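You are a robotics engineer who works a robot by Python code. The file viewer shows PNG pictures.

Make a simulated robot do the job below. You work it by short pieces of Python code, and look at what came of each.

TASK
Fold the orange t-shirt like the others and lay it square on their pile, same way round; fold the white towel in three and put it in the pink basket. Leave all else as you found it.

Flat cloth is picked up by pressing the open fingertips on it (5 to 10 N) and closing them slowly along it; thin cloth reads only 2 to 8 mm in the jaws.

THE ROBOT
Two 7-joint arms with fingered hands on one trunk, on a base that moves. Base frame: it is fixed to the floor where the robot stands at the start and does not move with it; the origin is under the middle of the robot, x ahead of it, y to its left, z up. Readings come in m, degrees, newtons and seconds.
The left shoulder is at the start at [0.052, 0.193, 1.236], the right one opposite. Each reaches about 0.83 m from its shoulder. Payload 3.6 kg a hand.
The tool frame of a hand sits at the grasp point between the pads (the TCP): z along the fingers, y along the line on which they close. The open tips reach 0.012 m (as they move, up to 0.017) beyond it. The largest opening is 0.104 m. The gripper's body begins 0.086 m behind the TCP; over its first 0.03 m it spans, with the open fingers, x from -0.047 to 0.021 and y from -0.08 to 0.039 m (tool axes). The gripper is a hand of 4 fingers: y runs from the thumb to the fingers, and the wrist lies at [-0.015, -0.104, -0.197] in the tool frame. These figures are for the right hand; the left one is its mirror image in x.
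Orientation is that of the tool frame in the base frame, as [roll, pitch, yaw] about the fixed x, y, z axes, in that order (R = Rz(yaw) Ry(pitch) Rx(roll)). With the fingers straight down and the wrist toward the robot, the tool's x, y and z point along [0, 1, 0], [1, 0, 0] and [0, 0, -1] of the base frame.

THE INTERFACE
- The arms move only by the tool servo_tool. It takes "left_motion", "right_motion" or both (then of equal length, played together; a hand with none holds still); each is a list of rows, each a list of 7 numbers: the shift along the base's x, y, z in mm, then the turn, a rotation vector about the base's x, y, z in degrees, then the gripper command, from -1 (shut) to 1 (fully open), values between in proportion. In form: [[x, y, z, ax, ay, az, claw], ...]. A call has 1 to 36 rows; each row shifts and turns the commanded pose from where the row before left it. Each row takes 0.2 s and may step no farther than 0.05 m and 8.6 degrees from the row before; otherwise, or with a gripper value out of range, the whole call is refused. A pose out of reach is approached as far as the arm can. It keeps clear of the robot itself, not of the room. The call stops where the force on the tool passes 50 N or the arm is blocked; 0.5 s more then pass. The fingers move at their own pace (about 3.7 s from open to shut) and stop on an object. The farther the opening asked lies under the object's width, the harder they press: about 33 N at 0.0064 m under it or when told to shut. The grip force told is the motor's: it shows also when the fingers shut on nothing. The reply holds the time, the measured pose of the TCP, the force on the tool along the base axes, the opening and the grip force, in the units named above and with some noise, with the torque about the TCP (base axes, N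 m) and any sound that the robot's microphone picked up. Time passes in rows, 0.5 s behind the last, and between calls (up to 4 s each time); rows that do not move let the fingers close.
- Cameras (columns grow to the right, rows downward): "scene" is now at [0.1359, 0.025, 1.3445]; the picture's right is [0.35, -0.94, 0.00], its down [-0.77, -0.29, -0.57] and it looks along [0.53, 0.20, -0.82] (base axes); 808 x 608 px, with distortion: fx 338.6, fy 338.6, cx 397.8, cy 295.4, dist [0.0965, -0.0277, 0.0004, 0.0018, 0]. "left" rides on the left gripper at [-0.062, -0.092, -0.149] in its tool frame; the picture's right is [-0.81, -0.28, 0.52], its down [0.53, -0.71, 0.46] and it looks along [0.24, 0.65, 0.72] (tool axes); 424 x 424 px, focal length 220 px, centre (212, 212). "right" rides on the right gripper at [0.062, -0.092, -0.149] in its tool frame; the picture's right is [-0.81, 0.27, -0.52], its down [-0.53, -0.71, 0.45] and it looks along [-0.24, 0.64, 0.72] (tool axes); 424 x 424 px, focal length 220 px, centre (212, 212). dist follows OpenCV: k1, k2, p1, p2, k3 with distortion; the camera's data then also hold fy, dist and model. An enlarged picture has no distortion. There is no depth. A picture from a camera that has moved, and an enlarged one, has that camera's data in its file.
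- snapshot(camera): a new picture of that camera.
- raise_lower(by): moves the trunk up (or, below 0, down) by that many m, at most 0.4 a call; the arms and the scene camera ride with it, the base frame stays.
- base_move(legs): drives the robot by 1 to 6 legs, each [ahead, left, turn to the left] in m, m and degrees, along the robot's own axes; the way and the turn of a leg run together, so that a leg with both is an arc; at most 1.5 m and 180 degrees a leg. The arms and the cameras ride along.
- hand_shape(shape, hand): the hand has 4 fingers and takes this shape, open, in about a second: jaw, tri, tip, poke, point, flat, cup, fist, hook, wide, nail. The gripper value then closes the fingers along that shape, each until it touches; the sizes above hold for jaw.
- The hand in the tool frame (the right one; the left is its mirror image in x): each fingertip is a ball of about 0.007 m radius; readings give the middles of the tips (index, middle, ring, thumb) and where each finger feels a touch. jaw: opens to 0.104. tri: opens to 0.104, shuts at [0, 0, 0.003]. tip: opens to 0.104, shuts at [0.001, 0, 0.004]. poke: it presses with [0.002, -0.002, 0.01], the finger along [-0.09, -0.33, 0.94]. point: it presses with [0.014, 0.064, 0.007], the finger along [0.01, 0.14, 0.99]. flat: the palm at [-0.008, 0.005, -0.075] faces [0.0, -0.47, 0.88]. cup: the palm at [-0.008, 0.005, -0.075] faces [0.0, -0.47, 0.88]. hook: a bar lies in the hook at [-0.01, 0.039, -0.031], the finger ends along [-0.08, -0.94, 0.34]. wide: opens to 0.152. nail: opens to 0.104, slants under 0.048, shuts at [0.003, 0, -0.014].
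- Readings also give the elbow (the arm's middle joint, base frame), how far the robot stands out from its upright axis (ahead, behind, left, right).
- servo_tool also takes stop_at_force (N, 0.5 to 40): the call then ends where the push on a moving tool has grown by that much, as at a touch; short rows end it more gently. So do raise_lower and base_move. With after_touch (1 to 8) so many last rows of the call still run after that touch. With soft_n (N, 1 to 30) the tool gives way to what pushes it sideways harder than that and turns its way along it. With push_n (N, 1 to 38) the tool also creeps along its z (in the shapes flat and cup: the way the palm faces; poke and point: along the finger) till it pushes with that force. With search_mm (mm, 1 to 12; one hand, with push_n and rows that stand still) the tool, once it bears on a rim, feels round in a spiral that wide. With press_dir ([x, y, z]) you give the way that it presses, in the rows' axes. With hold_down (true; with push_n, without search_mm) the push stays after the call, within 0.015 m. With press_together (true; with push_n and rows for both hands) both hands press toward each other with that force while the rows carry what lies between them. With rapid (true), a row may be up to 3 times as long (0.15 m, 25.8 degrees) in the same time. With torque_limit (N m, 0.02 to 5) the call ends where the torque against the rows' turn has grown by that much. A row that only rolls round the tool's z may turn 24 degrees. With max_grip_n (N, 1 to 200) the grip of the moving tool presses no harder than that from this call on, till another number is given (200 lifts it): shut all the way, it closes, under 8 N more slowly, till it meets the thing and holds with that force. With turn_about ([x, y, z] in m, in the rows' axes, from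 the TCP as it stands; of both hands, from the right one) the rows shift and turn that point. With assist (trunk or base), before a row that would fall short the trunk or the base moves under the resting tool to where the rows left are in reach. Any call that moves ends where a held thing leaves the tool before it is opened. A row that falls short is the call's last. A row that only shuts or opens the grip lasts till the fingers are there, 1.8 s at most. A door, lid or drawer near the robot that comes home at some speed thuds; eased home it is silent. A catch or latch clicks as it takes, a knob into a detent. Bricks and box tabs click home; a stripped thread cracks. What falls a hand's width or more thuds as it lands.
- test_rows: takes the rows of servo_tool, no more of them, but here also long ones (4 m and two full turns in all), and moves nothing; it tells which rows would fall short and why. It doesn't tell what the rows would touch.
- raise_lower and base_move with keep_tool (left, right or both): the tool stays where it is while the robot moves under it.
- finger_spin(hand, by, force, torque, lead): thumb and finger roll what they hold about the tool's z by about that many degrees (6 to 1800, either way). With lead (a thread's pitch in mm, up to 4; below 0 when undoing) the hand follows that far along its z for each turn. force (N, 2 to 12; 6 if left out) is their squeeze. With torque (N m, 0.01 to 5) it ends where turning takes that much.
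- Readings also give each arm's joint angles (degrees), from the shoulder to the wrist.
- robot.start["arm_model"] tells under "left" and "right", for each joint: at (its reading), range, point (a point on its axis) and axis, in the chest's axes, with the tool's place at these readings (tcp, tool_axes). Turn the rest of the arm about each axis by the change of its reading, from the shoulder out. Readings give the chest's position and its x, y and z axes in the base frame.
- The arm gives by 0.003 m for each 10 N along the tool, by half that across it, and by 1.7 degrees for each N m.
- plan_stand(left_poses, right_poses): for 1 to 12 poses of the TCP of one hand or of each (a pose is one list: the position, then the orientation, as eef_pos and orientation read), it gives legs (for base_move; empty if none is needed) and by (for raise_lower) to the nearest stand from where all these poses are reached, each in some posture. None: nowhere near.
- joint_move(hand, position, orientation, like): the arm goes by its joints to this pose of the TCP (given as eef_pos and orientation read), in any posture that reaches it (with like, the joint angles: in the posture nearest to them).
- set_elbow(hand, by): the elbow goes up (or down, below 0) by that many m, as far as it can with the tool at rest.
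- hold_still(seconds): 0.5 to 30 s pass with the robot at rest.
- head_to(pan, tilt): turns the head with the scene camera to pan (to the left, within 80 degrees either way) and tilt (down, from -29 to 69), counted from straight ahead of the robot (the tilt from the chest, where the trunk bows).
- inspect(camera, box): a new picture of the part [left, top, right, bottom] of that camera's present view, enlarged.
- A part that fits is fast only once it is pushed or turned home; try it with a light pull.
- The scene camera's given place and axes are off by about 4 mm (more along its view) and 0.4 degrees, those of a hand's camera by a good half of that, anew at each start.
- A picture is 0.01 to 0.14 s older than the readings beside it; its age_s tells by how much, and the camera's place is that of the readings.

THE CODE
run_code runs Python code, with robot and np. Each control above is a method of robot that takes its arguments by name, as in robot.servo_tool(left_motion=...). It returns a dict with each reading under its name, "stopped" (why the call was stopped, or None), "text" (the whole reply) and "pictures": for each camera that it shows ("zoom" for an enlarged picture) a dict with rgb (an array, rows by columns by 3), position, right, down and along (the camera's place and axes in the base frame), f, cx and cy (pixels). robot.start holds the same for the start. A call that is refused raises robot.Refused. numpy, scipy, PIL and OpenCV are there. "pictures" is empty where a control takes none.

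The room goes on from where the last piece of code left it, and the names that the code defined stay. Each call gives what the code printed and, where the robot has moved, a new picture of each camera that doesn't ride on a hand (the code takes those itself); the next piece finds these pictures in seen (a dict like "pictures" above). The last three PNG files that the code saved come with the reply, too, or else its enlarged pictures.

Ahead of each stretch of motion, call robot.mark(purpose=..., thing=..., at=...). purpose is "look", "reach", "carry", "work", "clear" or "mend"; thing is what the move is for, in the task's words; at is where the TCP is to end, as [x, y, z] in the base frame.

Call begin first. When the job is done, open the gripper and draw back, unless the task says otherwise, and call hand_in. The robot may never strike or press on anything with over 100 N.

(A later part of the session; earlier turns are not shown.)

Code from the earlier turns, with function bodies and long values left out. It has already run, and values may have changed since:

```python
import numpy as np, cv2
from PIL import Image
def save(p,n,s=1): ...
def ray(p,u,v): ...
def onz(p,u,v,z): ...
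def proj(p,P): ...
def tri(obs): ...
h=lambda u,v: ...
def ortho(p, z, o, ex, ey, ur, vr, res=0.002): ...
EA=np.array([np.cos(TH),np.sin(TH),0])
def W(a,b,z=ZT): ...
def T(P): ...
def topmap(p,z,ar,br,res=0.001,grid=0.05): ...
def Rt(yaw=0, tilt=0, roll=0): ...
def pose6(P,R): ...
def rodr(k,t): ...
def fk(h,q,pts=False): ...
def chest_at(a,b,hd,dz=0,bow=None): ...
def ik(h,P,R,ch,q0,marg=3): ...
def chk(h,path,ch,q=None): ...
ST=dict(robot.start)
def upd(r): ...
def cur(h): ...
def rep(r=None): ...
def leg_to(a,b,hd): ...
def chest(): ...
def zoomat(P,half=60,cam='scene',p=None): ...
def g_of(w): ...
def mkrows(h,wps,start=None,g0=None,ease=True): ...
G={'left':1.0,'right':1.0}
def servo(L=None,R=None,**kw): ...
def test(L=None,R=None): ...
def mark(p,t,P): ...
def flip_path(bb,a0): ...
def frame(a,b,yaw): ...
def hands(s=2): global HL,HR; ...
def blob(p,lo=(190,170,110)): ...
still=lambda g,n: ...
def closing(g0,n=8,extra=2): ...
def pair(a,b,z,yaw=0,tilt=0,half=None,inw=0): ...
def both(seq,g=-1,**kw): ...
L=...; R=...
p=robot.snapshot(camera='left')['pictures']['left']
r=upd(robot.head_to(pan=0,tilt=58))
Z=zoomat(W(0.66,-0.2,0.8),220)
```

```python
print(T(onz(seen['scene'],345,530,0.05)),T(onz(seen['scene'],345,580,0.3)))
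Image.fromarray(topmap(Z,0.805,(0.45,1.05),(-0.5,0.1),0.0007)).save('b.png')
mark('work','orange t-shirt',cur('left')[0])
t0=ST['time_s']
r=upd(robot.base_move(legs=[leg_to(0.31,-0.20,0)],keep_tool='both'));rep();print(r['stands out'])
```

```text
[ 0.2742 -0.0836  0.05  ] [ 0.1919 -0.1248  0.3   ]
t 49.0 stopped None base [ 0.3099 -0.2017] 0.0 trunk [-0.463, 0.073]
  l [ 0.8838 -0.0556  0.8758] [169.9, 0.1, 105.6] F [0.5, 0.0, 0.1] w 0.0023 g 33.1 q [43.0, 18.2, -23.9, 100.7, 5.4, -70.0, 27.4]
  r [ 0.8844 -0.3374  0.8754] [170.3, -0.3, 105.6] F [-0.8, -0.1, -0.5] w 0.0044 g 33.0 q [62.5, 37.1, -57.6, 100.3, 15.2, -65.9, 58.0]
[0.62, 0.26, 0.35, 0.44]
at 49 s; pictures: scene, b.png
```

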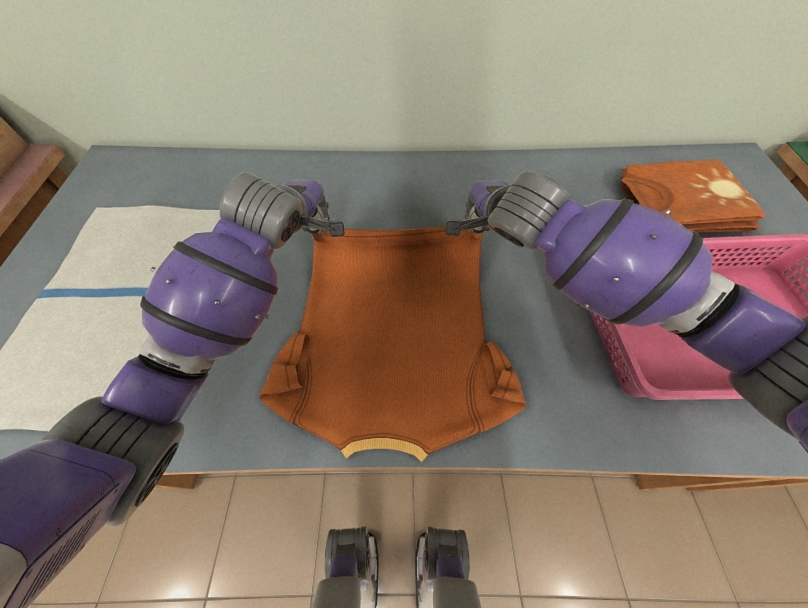

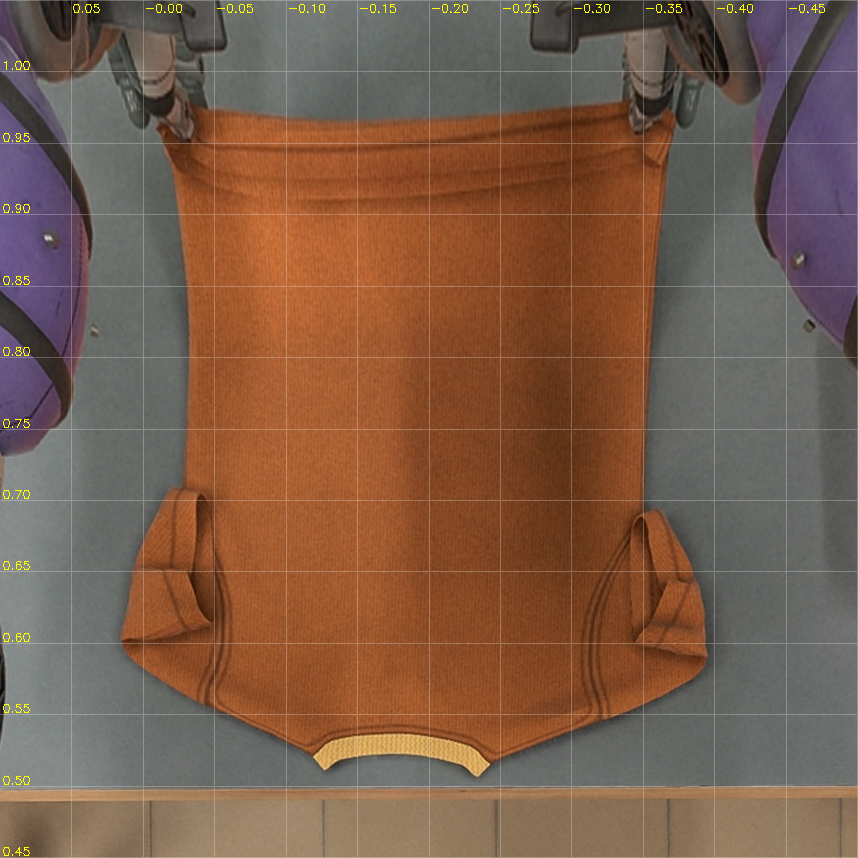

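```python
def both2(seq):
    L=mkrows('left',[(*p[0],g,n) for p,g,n in seq]);R=mkrows('right',[(*p[1],g,n) for p,g,n in seq]);return L,R
mark('work','orange t-shirt',W(0.903,-0.055,0.825))
L,R=both2([(pair(0.903,-0.196,0.825,0,-2),-1,5)])
r=servo(L,R);rep()
go=g_of(0.028)
mark('clear','orange t-shirt',W(0.985,-0.055,0.85))
L,R=both2([(pair(0.917,-0.196,0.824,0,-2),go,6),(pair(0.965,-0.196,0.822,0,0),go,6),(pair(0.985,-0.196,0.85,0,3),go,3)])
test(L,R)
r=servo(L,R);rep();hands()
Z=zoomat(W(0.75,-0.2,0.8),200);save(Z,'a.png')
```

```text
t 50.4 stopped None base [ 0.3099 -0.2016] -0.1 trunk [-0.463, 0.073]
  l [ 0.9035 -0.0549  0.8249] [-178.0, 0.2, 105.9] F [-0.2, -0.1, 0.9] w 0.0022 g 33.1 q [51.2, 14.2, -24.9, 81.6, 11.3, -71.0, 22.9]
  r [ 0.9032 -0.3366  0.8255] [-178.1, -0.1, 106.0] F [-0.2, 0.0, 0.3] w 0.0046 g 32.7 q [66.9, 29.8, -58.7, 81.8, 27.1, -63.6, 47.7]
every row is in reach
left fingertips at the last pose, as now bent (base frame): [[0.973, 0.213, 0.846], [0.968, 0.229, 0.846], [0.958, 0.244, 0.85], [0.961, 0.218, 0.85]]
right fingertips at the last pose, as now bent (base frame): [[1.05, -0.045, 0.846], [1.052, -0.061, 0.847], [1.052, -0.079, 0.85], [1.042, -0.053, 0.851]]
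t 54.0 stopped None base [ 0.3099 -0.2016] -0.1 trunk [-0.463, 0.073]
  l [ 0.9847 -0.0548  0.8504] [177.0, -0.3, 105.9] F [0.3, 0.5, -0.1] w 0.0274 g 0.1 q [63.9, 9.4, -24.9, 61.6, 10.8, -60.4, 19.2]
  r [ 0.9847 -0.3379  0.8499] [177.3, 0.1, 106.0] F [-0.4, 0.1, -0.5] w 0.0276 g 0.0 q [75.6, 21.3, -58.5, 61.2, 29.2, -54.4, 39.8]
at 54 s; pictures: scene, hands.png, a.png
```

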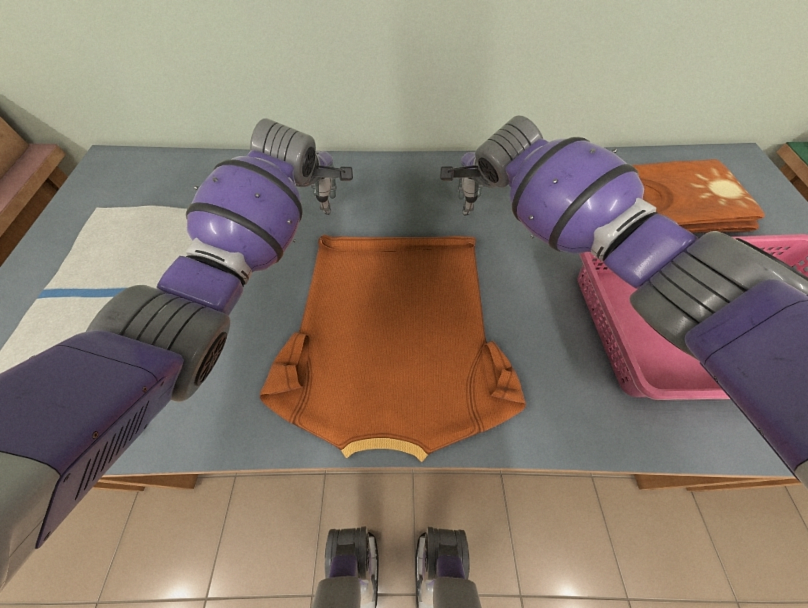

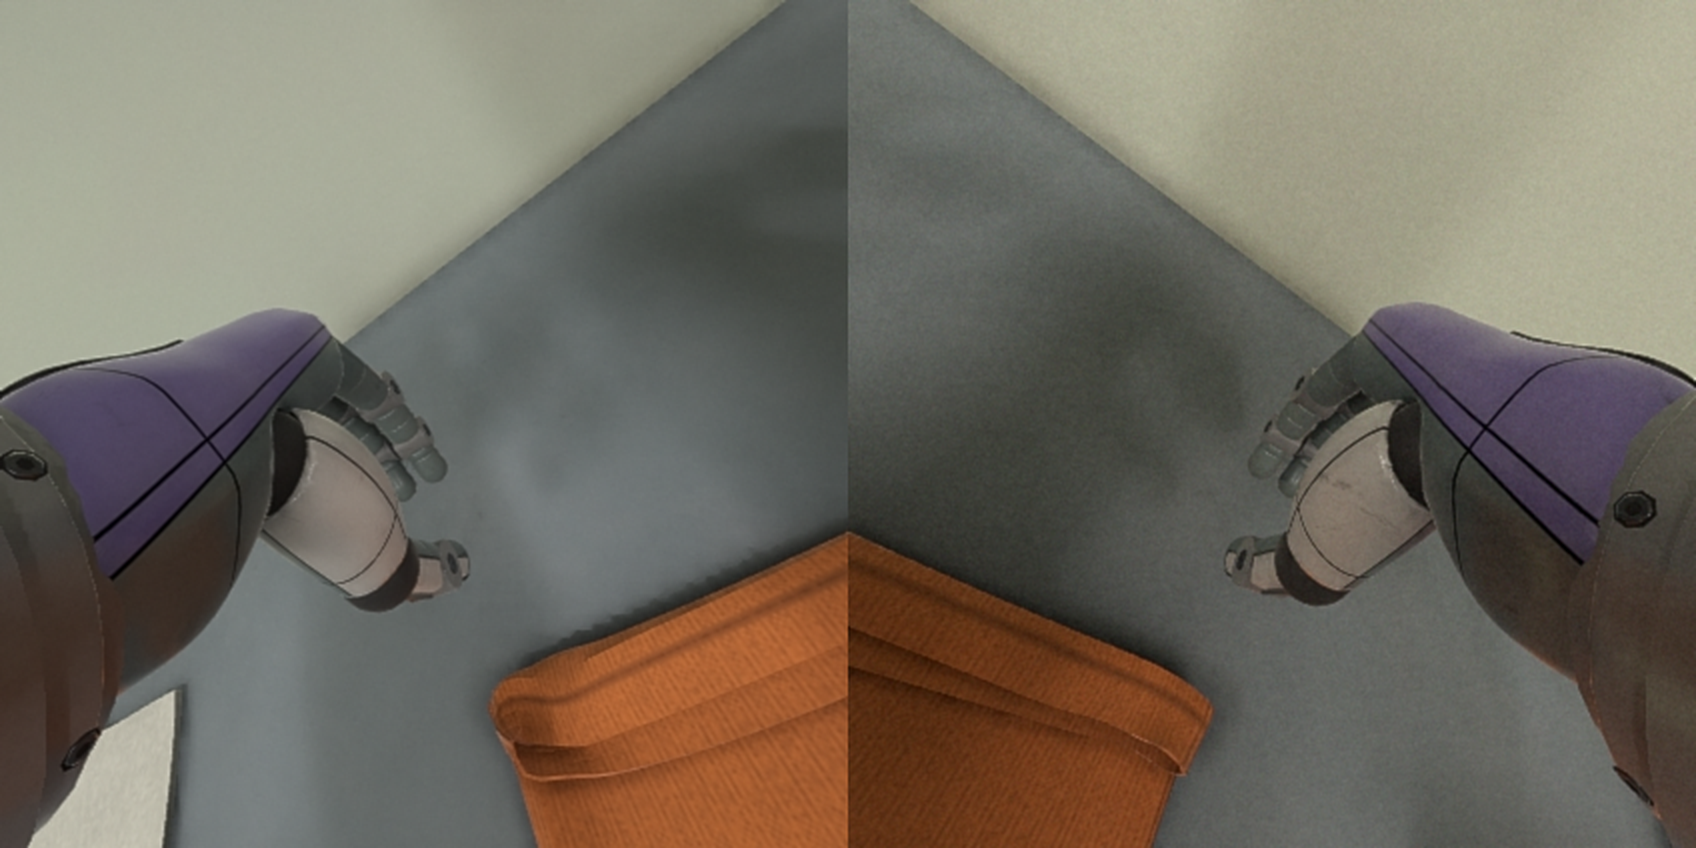

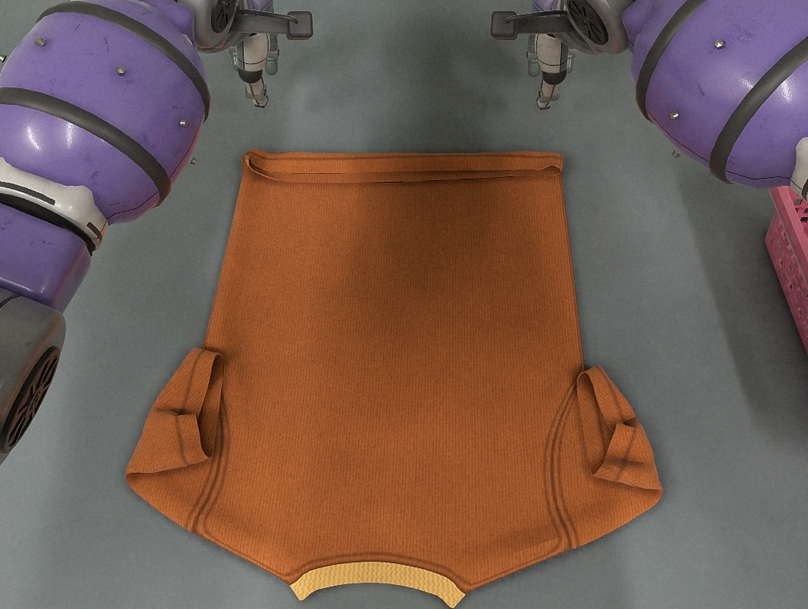

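```python
ZT=0.802
ZL=robot.inspect(camera='left',box=[230,270,380,420])['pictures']['zoom']
ZR=robot.inspect(camera='right',box=[44,270,194,420])['pictures']['zoom']
Image.fromarray(np.hstack([ZL['rgb'],ZR['rgb']])).resize((1696,848),Image.LANCZOS).save('a.png')
Z=zoomat(W(0.89,-0.196,0.81),95)
m1=topmap(Z,0.81,(0.83,0.97),(-0.4,0.0),0.0003,0.02)
m2=topmap(HL,0.81,(0.83,0.97),(-0.4,0.0),0.0003,0.02)
m3=topmap(HR,0.81,(0.83,0.97),(-0.4,0.0),0.0003,0.02)
Image.fromarray(np.vstack([m1,m2,m3])).save('b.png')
```

```text
at 54 s; pictures: a.png, b.png
```

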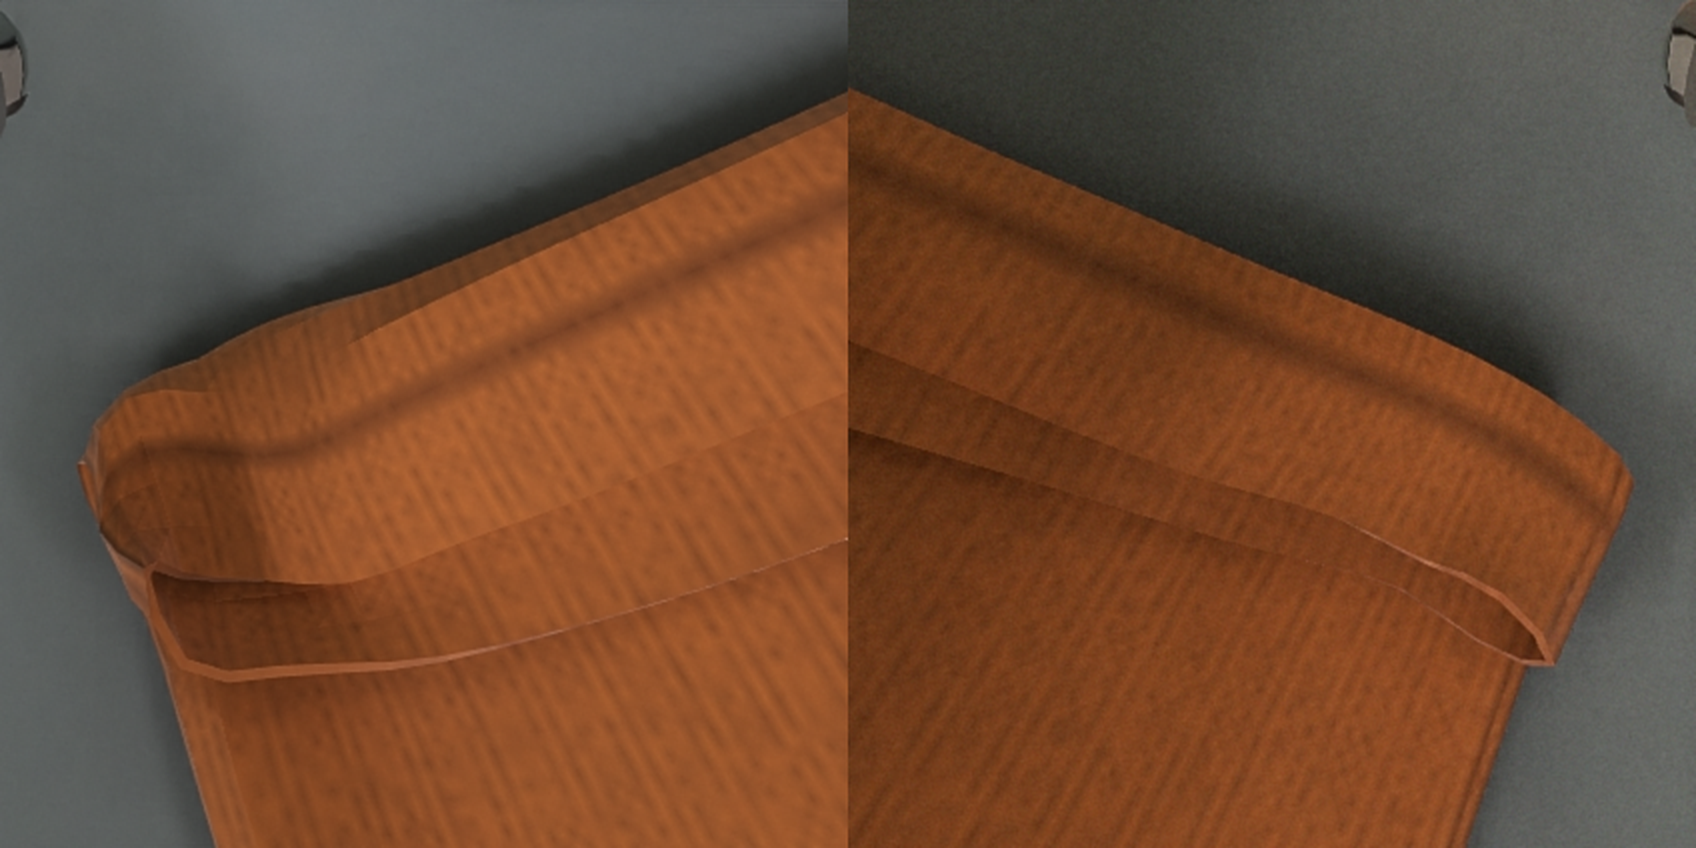

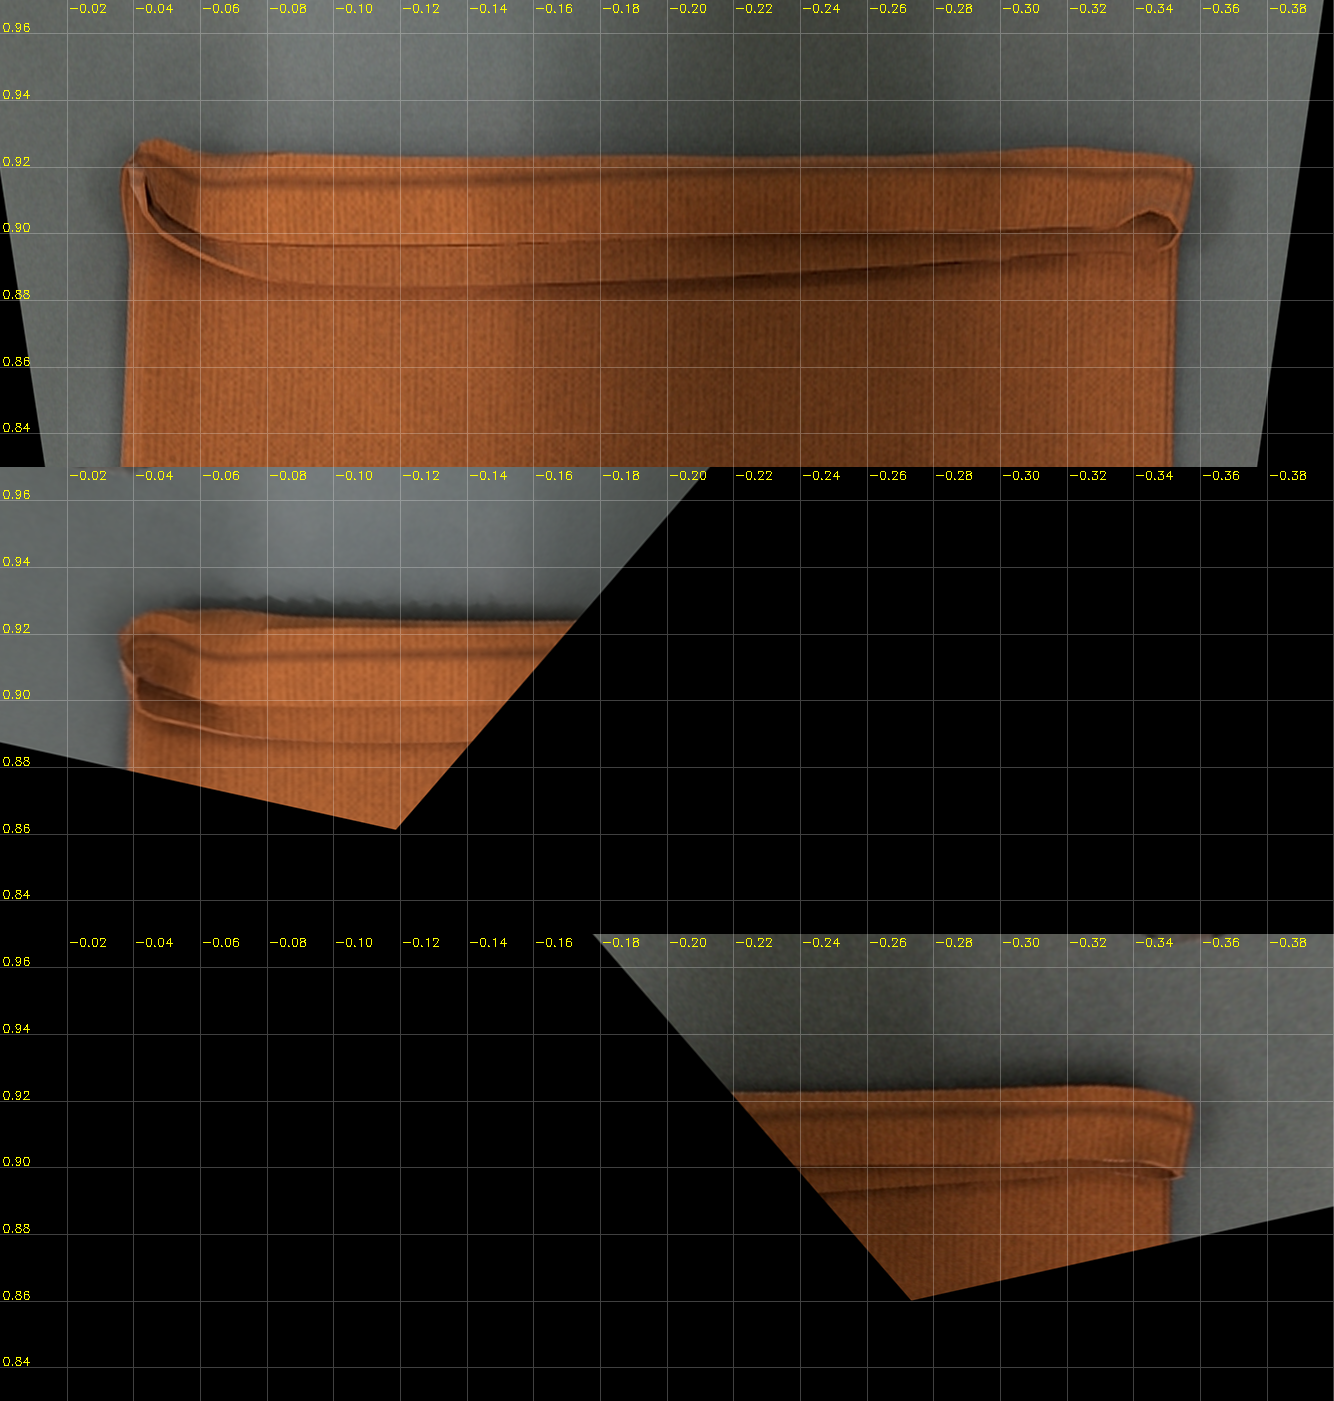

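```python
g16=g_of(0.016)
PL=W(0.891,-0.068,0.822);PR=W(0.893,-0.325,0.822)
mark('mend','orange t-shirt',PL)
L=mkrows('left',[(PL+0.012*EA+[0,0,0.028],Rt(0,7),g16,4),(PL,Rt(0,8.5),g16,3)])
R=mkrows('right',[(PR+0.012*EA+[0,0,0.028],Rt(0,7),g16,4),(PR,Rt(0,8.5),g16,3)])
r=servo(L,R)
r=servo(still(g16,3),still(g16,3),push_n=4);rep();print(r['text'][:900]);hands()
```

```text
t 56.9 stopped None base [ 0.3099 -0.2016] -0.1 trunk [-0.463, 0.073]
  l [ 0.8914 -0.0682  0.8173] [171.7, 0.1, 106.0] F [0.1, 0.5, 0.6] w 0.0142 g 0.0 q [44.1, 17.7, -29.7, 89.9, 3.5, -61.6, 32.5]
  r [ 0.8937 -0.3238  0.8165] [171.6, -0.1, 105.9] F [-1.0, -0.2, 0.1] w 0.0158 g 0.1 q [60.6, 31.5, -60.0, 89.1, 11.2, -58.8, 58.6]
time_s: 56.9
left_eef_pos: [0.876, 0.1786, 0.8173]
left_orientation: [171.7, 0.1, 106.0]
left_ft_force: [0.1, 0.5, 0.6]
left_mean force: [0.25, 0.23, 0.48]
left_wrist_torque: [-0.07, 0.05, -0.03]
left_width: 0.0142
left_finger_force: 0.0
left_shape: jaw
left_fingertips: [[-0.0058, 0.0149, 0.004], [0.0109, 0.0146, 0.0036], [0.0268, 0.0166, 0.0002], [0.0005, -0.0163, 0.0034]]
left_joint angles: [44.1, 17.7, -29.7, 89.9, 3.5, -61.6, 32.5]
left_elbow: [0.462, 0.208, 0.967]
right_eef_pos: [0.9482, -0.0666, 0.8165]
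right_orientation: [171.6, -0.1, 105.9]
right_ft_force: [-1.0, -0.2, 0.1]
right_mean force: [-0.8, -0.21, -0.03]
right_wrist_torque: [0.02, -0.14, -0.02]
right_width: 0.0158
right_finger_force: 0.1
right_shape: jaw
right_fingertips: [[0.0064, 0.015, 0.0045], [-0.0114, 0.0153, 0.0037], [-0.0279, 0.0155, 0.0002], [-0.0006, -0.0153, 0.0033]]
right_joint angles: [60.6, 31.5, -60.0, 89.1
at 57 s; pictures: scene, hands.png
```

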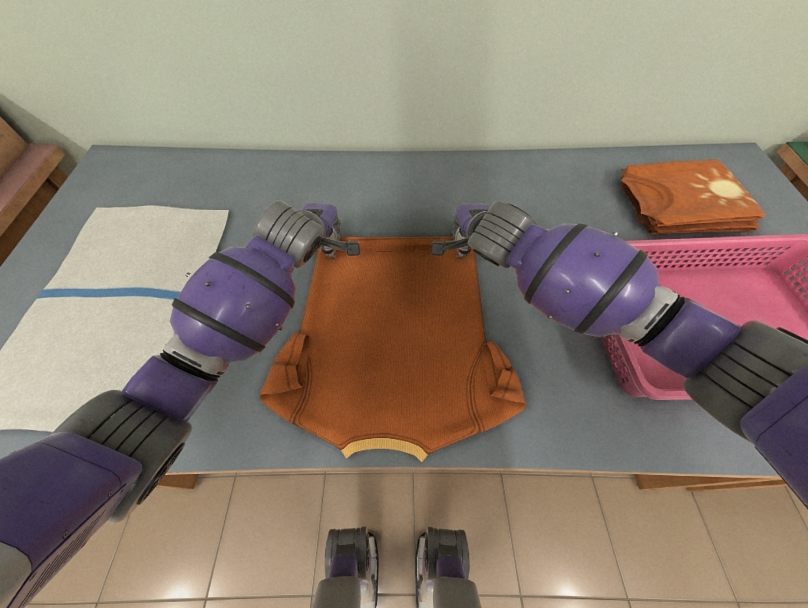

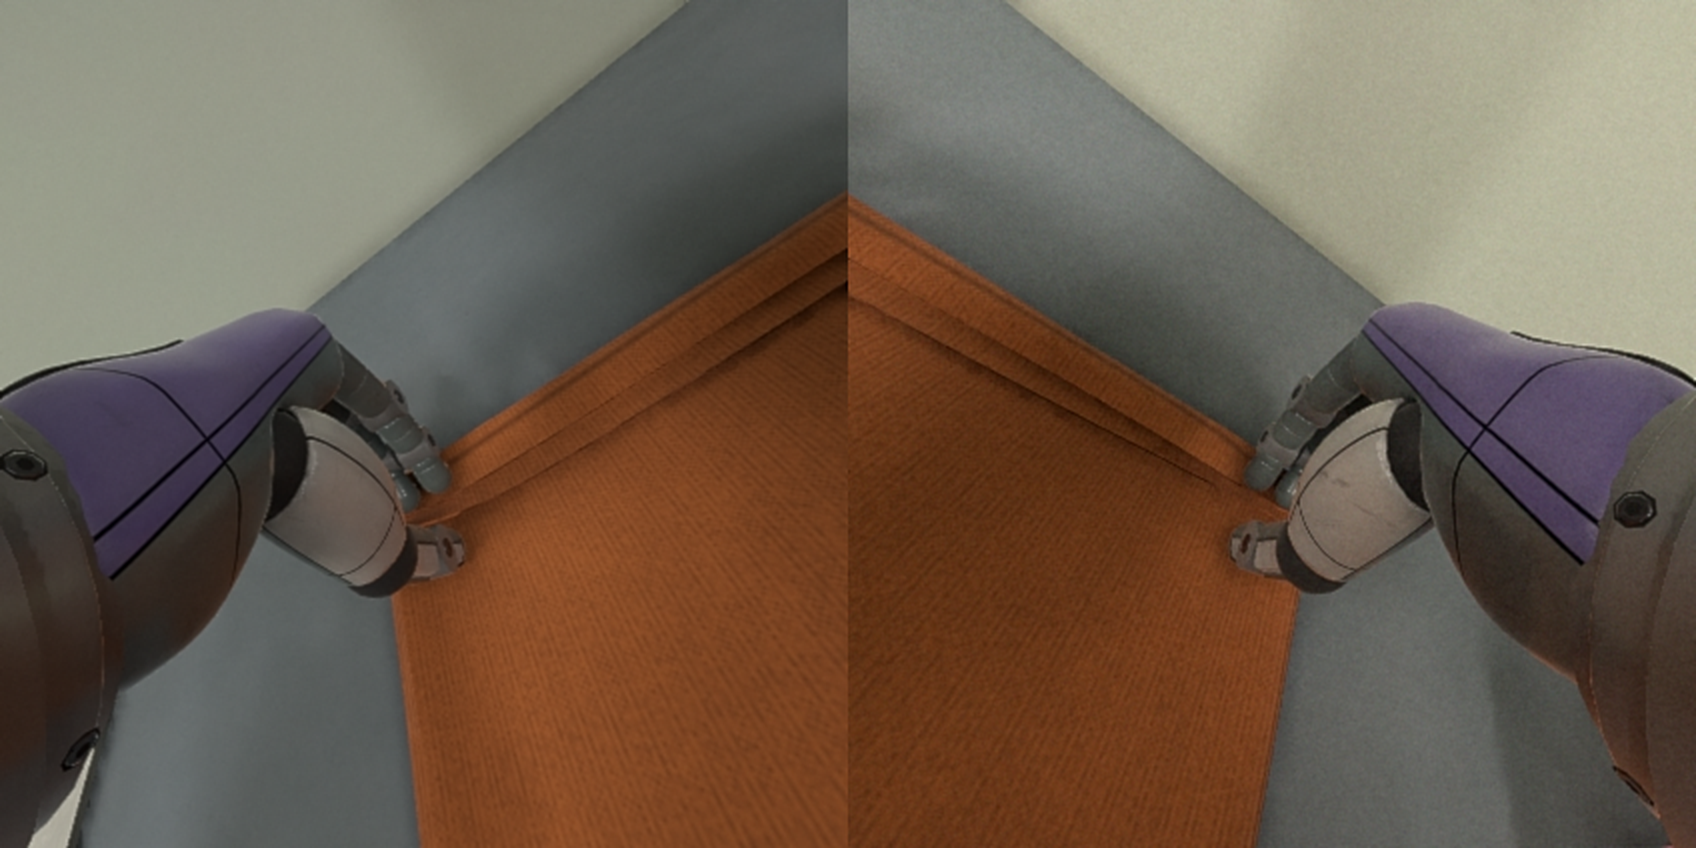

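```python
def spread_rows(h,yaw,w0,w1,n,dh=0.0045):
    P0,Rc=cur(h);th=P0+Rc@np.array([0,-(w0+0.0145)/2,0.003]);wps=[]
    for w in np.linspace(w0,w1,n+1)[1:]:
        sep=w+0.0145;R=Rt(yaw,np.degrees(np.arcsin(dh/sep)))
        wps.append((th-R@np.array([0,-sep/2,0.003]),R,g_of(w),1))
    return mkrows(h,wps,ease=False)
L=still(g16,5)+spread_rows('left',0,0.016,0.082,14);R=still(g16,5)+spread_rows('right',0,0.016,0.082,14)
r=servo(L,R,push_n=4);rep();hands()
Z=zoomat(W(0.85,-0.2,0.8),150);save(Z,'a.png')
```

```text
t 61.2 stopped None base [ 0.3099 -0.2016] 0.0 trunk [-0.463, 0.073]
  l [ 0.9256 -0.0687  0.8141] [177.2, 0.1, 105.9] F [-0.6, -0.2, 3.5] w 0.0854 g 0.1 q [53.1, 14.1, -29.9, 76.4, 9.2, -62.5, 27.7]
  r [ 0.9276 -0.3242  0.8145] [177.1, 0.0, 105.6] F [-0.8, 0.1, 3.5] w 0.0848 g 0.0 q [67.0, 26.0, -59.7, 75.7, 21.1, -57.7, 50.1]
at 61 s; pictures: scene, hands.png, a.png
```

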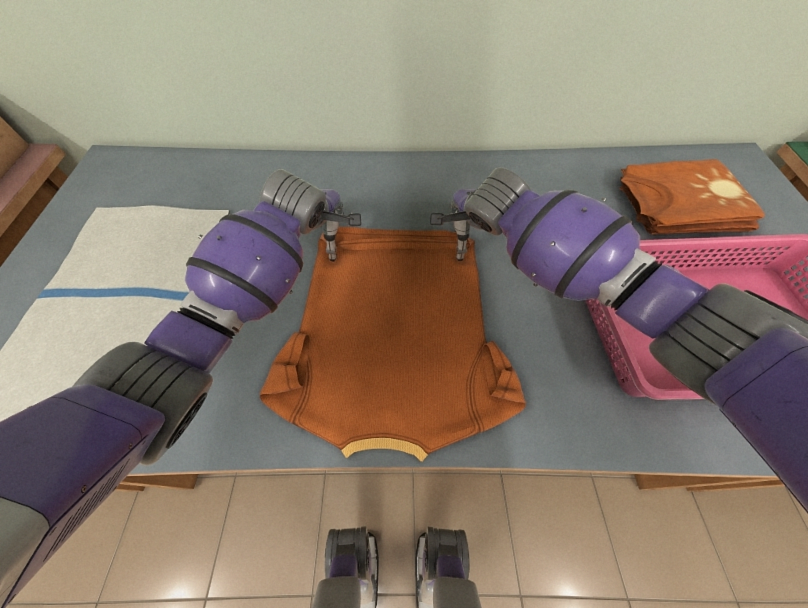

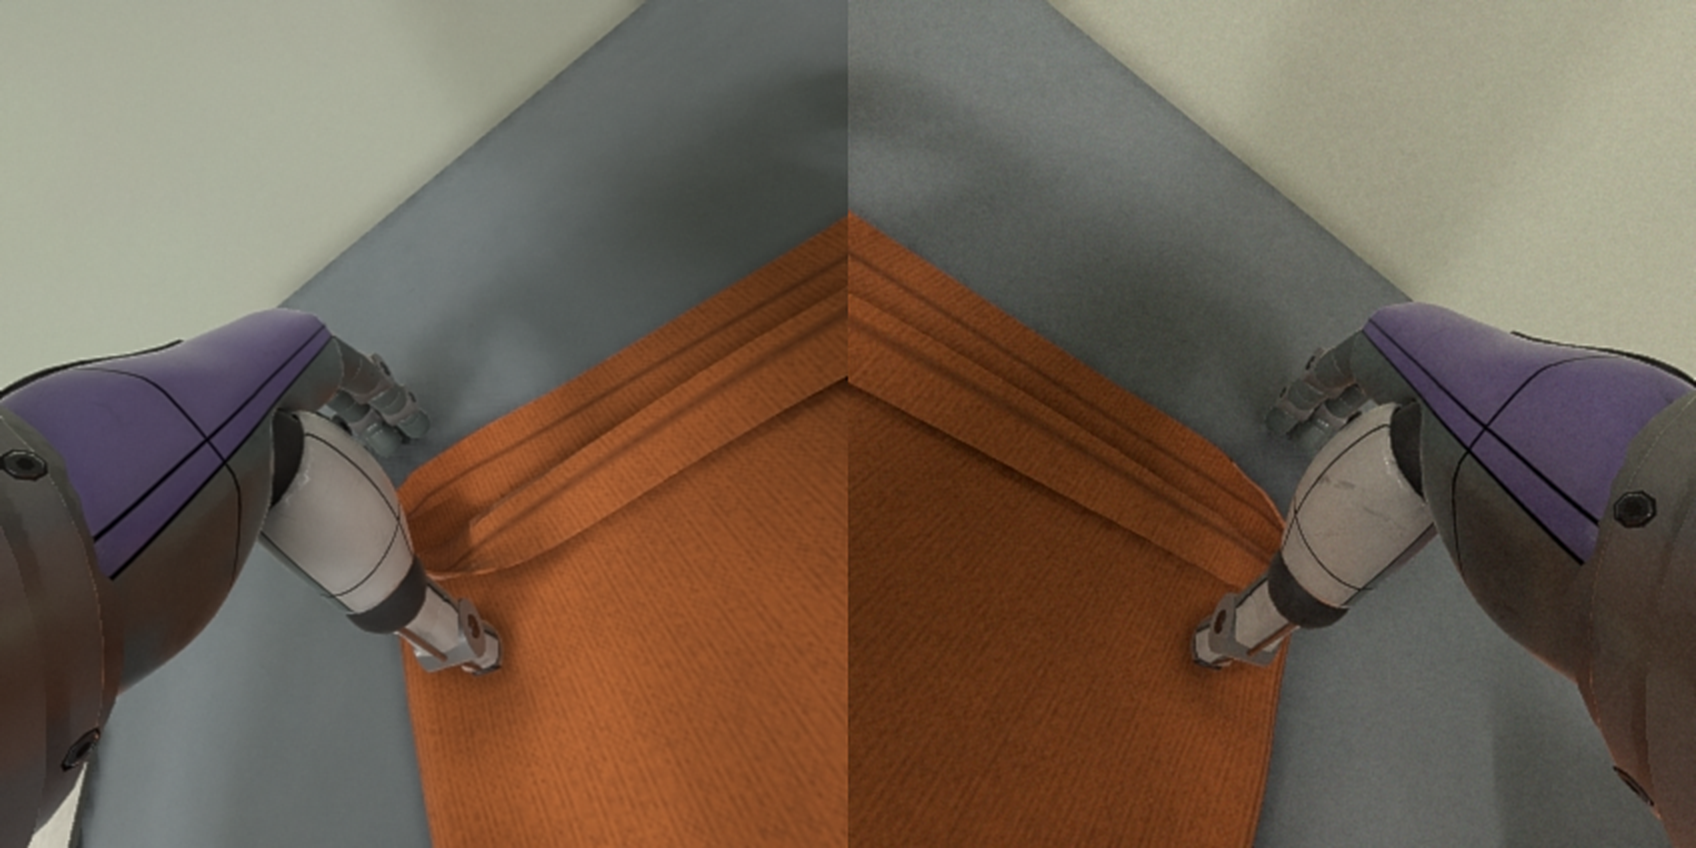

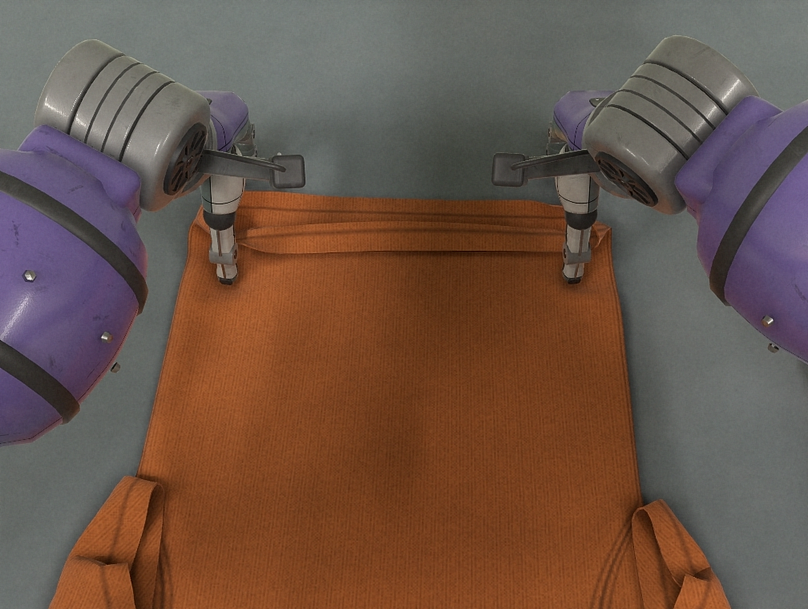

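```python
Z=zoomat(W(0.89,-0.196,0.81),95)
ms=[topmap(p,0.807,(0.84,0.98),(-0.4,0.0),0.0003,0.02) for p in (Z,HL,HR)]
Image.fromarray(np.vstack(ms)).save('b.png')
```

```text
at 61 s; pictures: b.png
```

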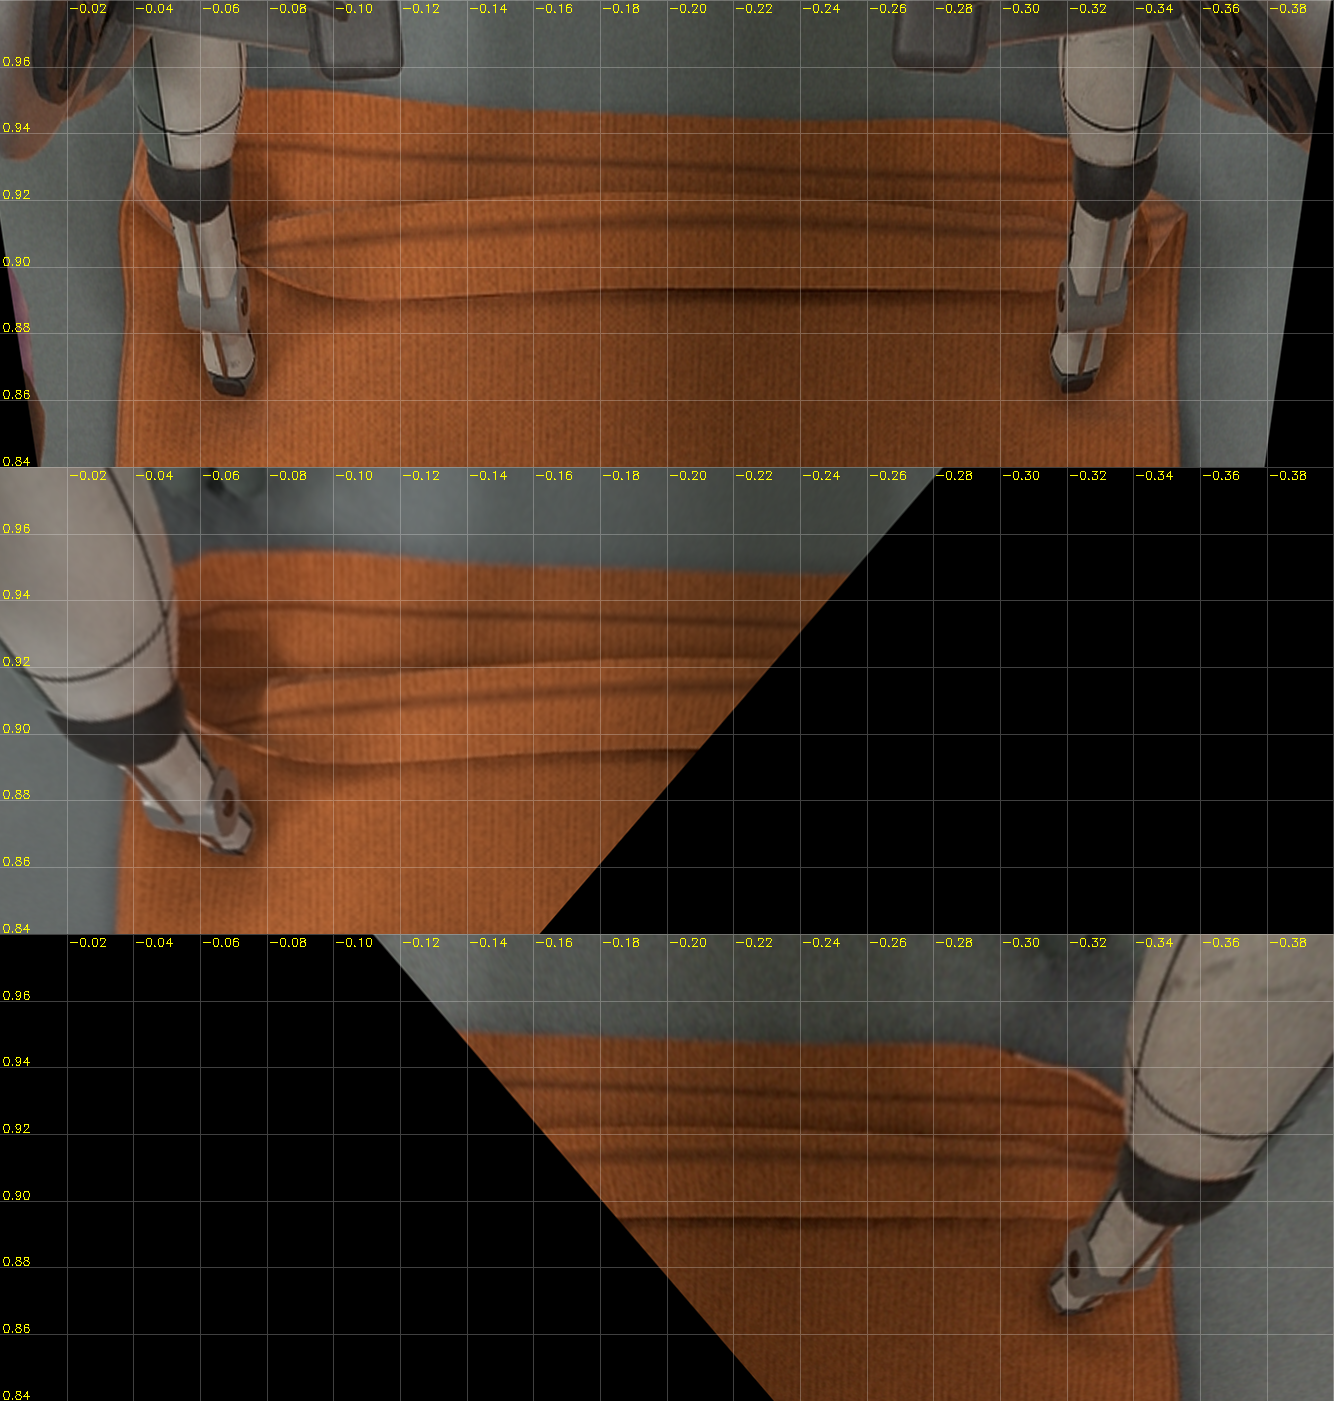

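```python
PL=W(0.883,-0.103,0.816);PR=W(0.886,-0.307,0.816)
mark('mend','orange t-shirt',PL)
def hop(h,P,R,g):
    P0,Rc=cur(h)
    return mkrows(h,[(P0+[0,0,0.022],Rc,G[h],2),(P*0.8+P0*0.2+[0,0,0.024],R,g,10),(P+[0,0,0.001],R,g,4)])
r=servo(hop('left',PL,Rt(0,6.7),g16),hop('right',PR,Rt(0,6.7),g16));rep()
L=still(g16,4)+spread_rows('left',0,0.016,0.082,14,0.0035);R=still(g16,4)+spread_rows('right',0,0.016,0.082,14,0.0035)
r=servo(L,R,push_n=4);rep();hands()
Z=zoomat(W(0.85,-0.2,0.8),150);save(Z,'a.png')
```

```text
t 64.8 stopped None base [ 0.3099 -0.2016] 0.0 trunk [-0.463, 0.073]
  l [ 0.8833 -0.1029  0.8153] [173.1, 0.1, 105.9] F [0.1, 0.3, 0.6] w 0.0166 g 0.1 q [44.4, 13.6, -31.6, 89.6, 0.1, -64.8, 34.1]
  r [ 0.8862 -0.3071  0.8154] [173.5, 0.0, 105.9] F [-0.6, -0.1, 0.6] w 0.0138 g 0.0 q [60.3, 29.1, -59.3, 89.3, 11.7, -62.1, 57.5]
t 69.1 stopped None base [ 0.3099 -0.2016] -0.1 trunk [-0.463, 0.073]
  l [ 0.9173 -0.1032  0.8138] [178.1, -0.1, 105.8] F [0.5, 0.2, 3.4] w 0.0862 g 0.0 q [53.0, 10.2, -31.0, 76.7, 5.4, -65.3, 29.8]
  r [ 0.9192 -0.3066  0.8136] [177.7, 0.0, 106.0] F [-0.9, 0.0, 2.5] w 0.082 g 0.1 q [65.8, 24.2, -58.6, 77.1, 19.4, -60.1, 50.3]
at 69 s; pictures: scene, hands.png, a.png
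```

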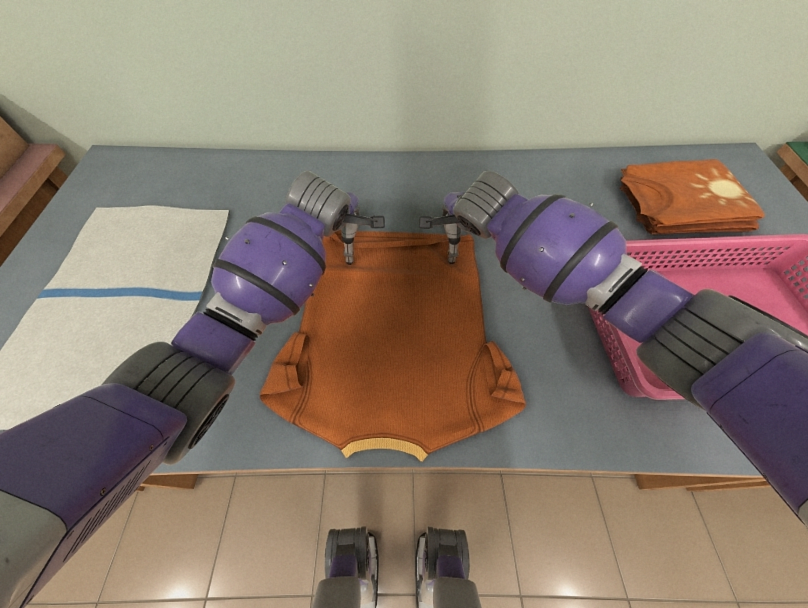

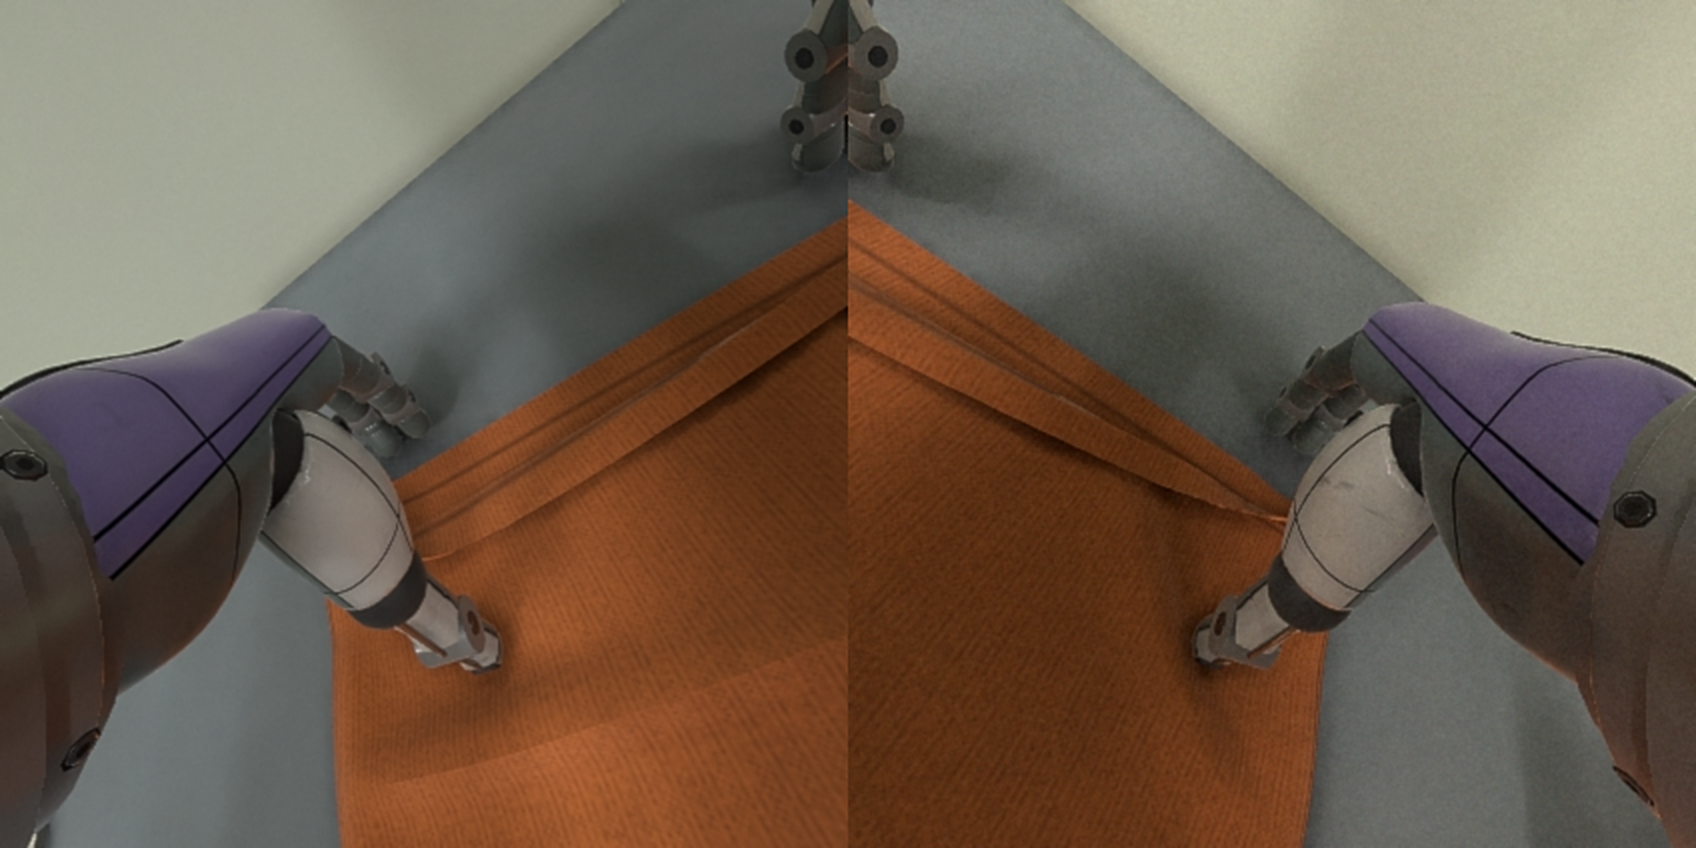

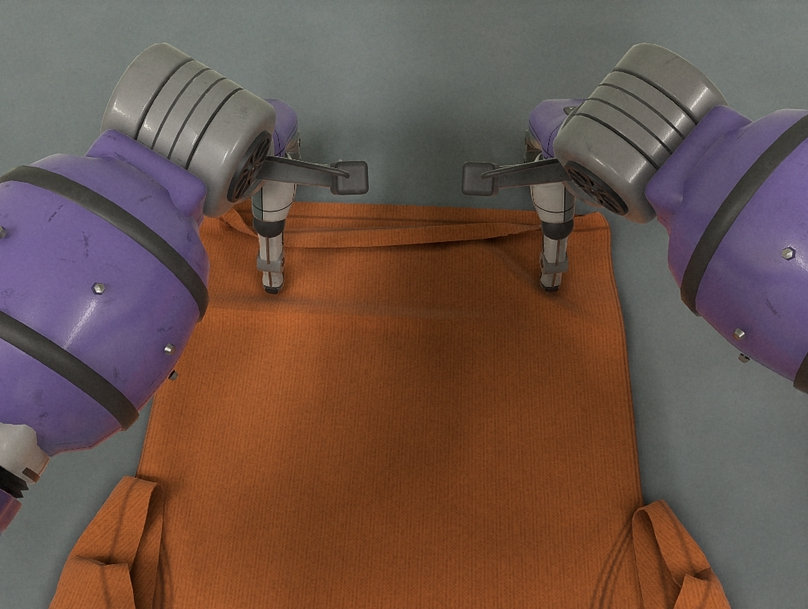

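```python
Za=zoomat(W(0.635,-0.03,0.81),68);Zb=zoomat(W(0.625,-0.36,0.81),68)
Image.fromarray(np.hstack([Za['rgb'],Zb['rgb']])).save('a.png')
Z=zoomat(W(0.72,-0.195,0.805),175)
Image.fromarray(topmap(Z,0.805,(0.47,1.0),(-0.45,0.06),0.0005)).save('b.png')
print(ST['chest position'],ST['chest axes'],T(ST['left_elbow']),T(ST['right_elbow']))
```

```text
[0.3846, -0.0983, 1.2433] [[0.8952, 0.2558, -0.3648], [-0.2748, 0.9615, 0.0], [0.3508, 0.1002, 0.9311]] [0.5452 0.0339 0.985 ] [ 0.5788 -0.4976  1.036 ]
at 69 s; pictures: a.png, b.png
```

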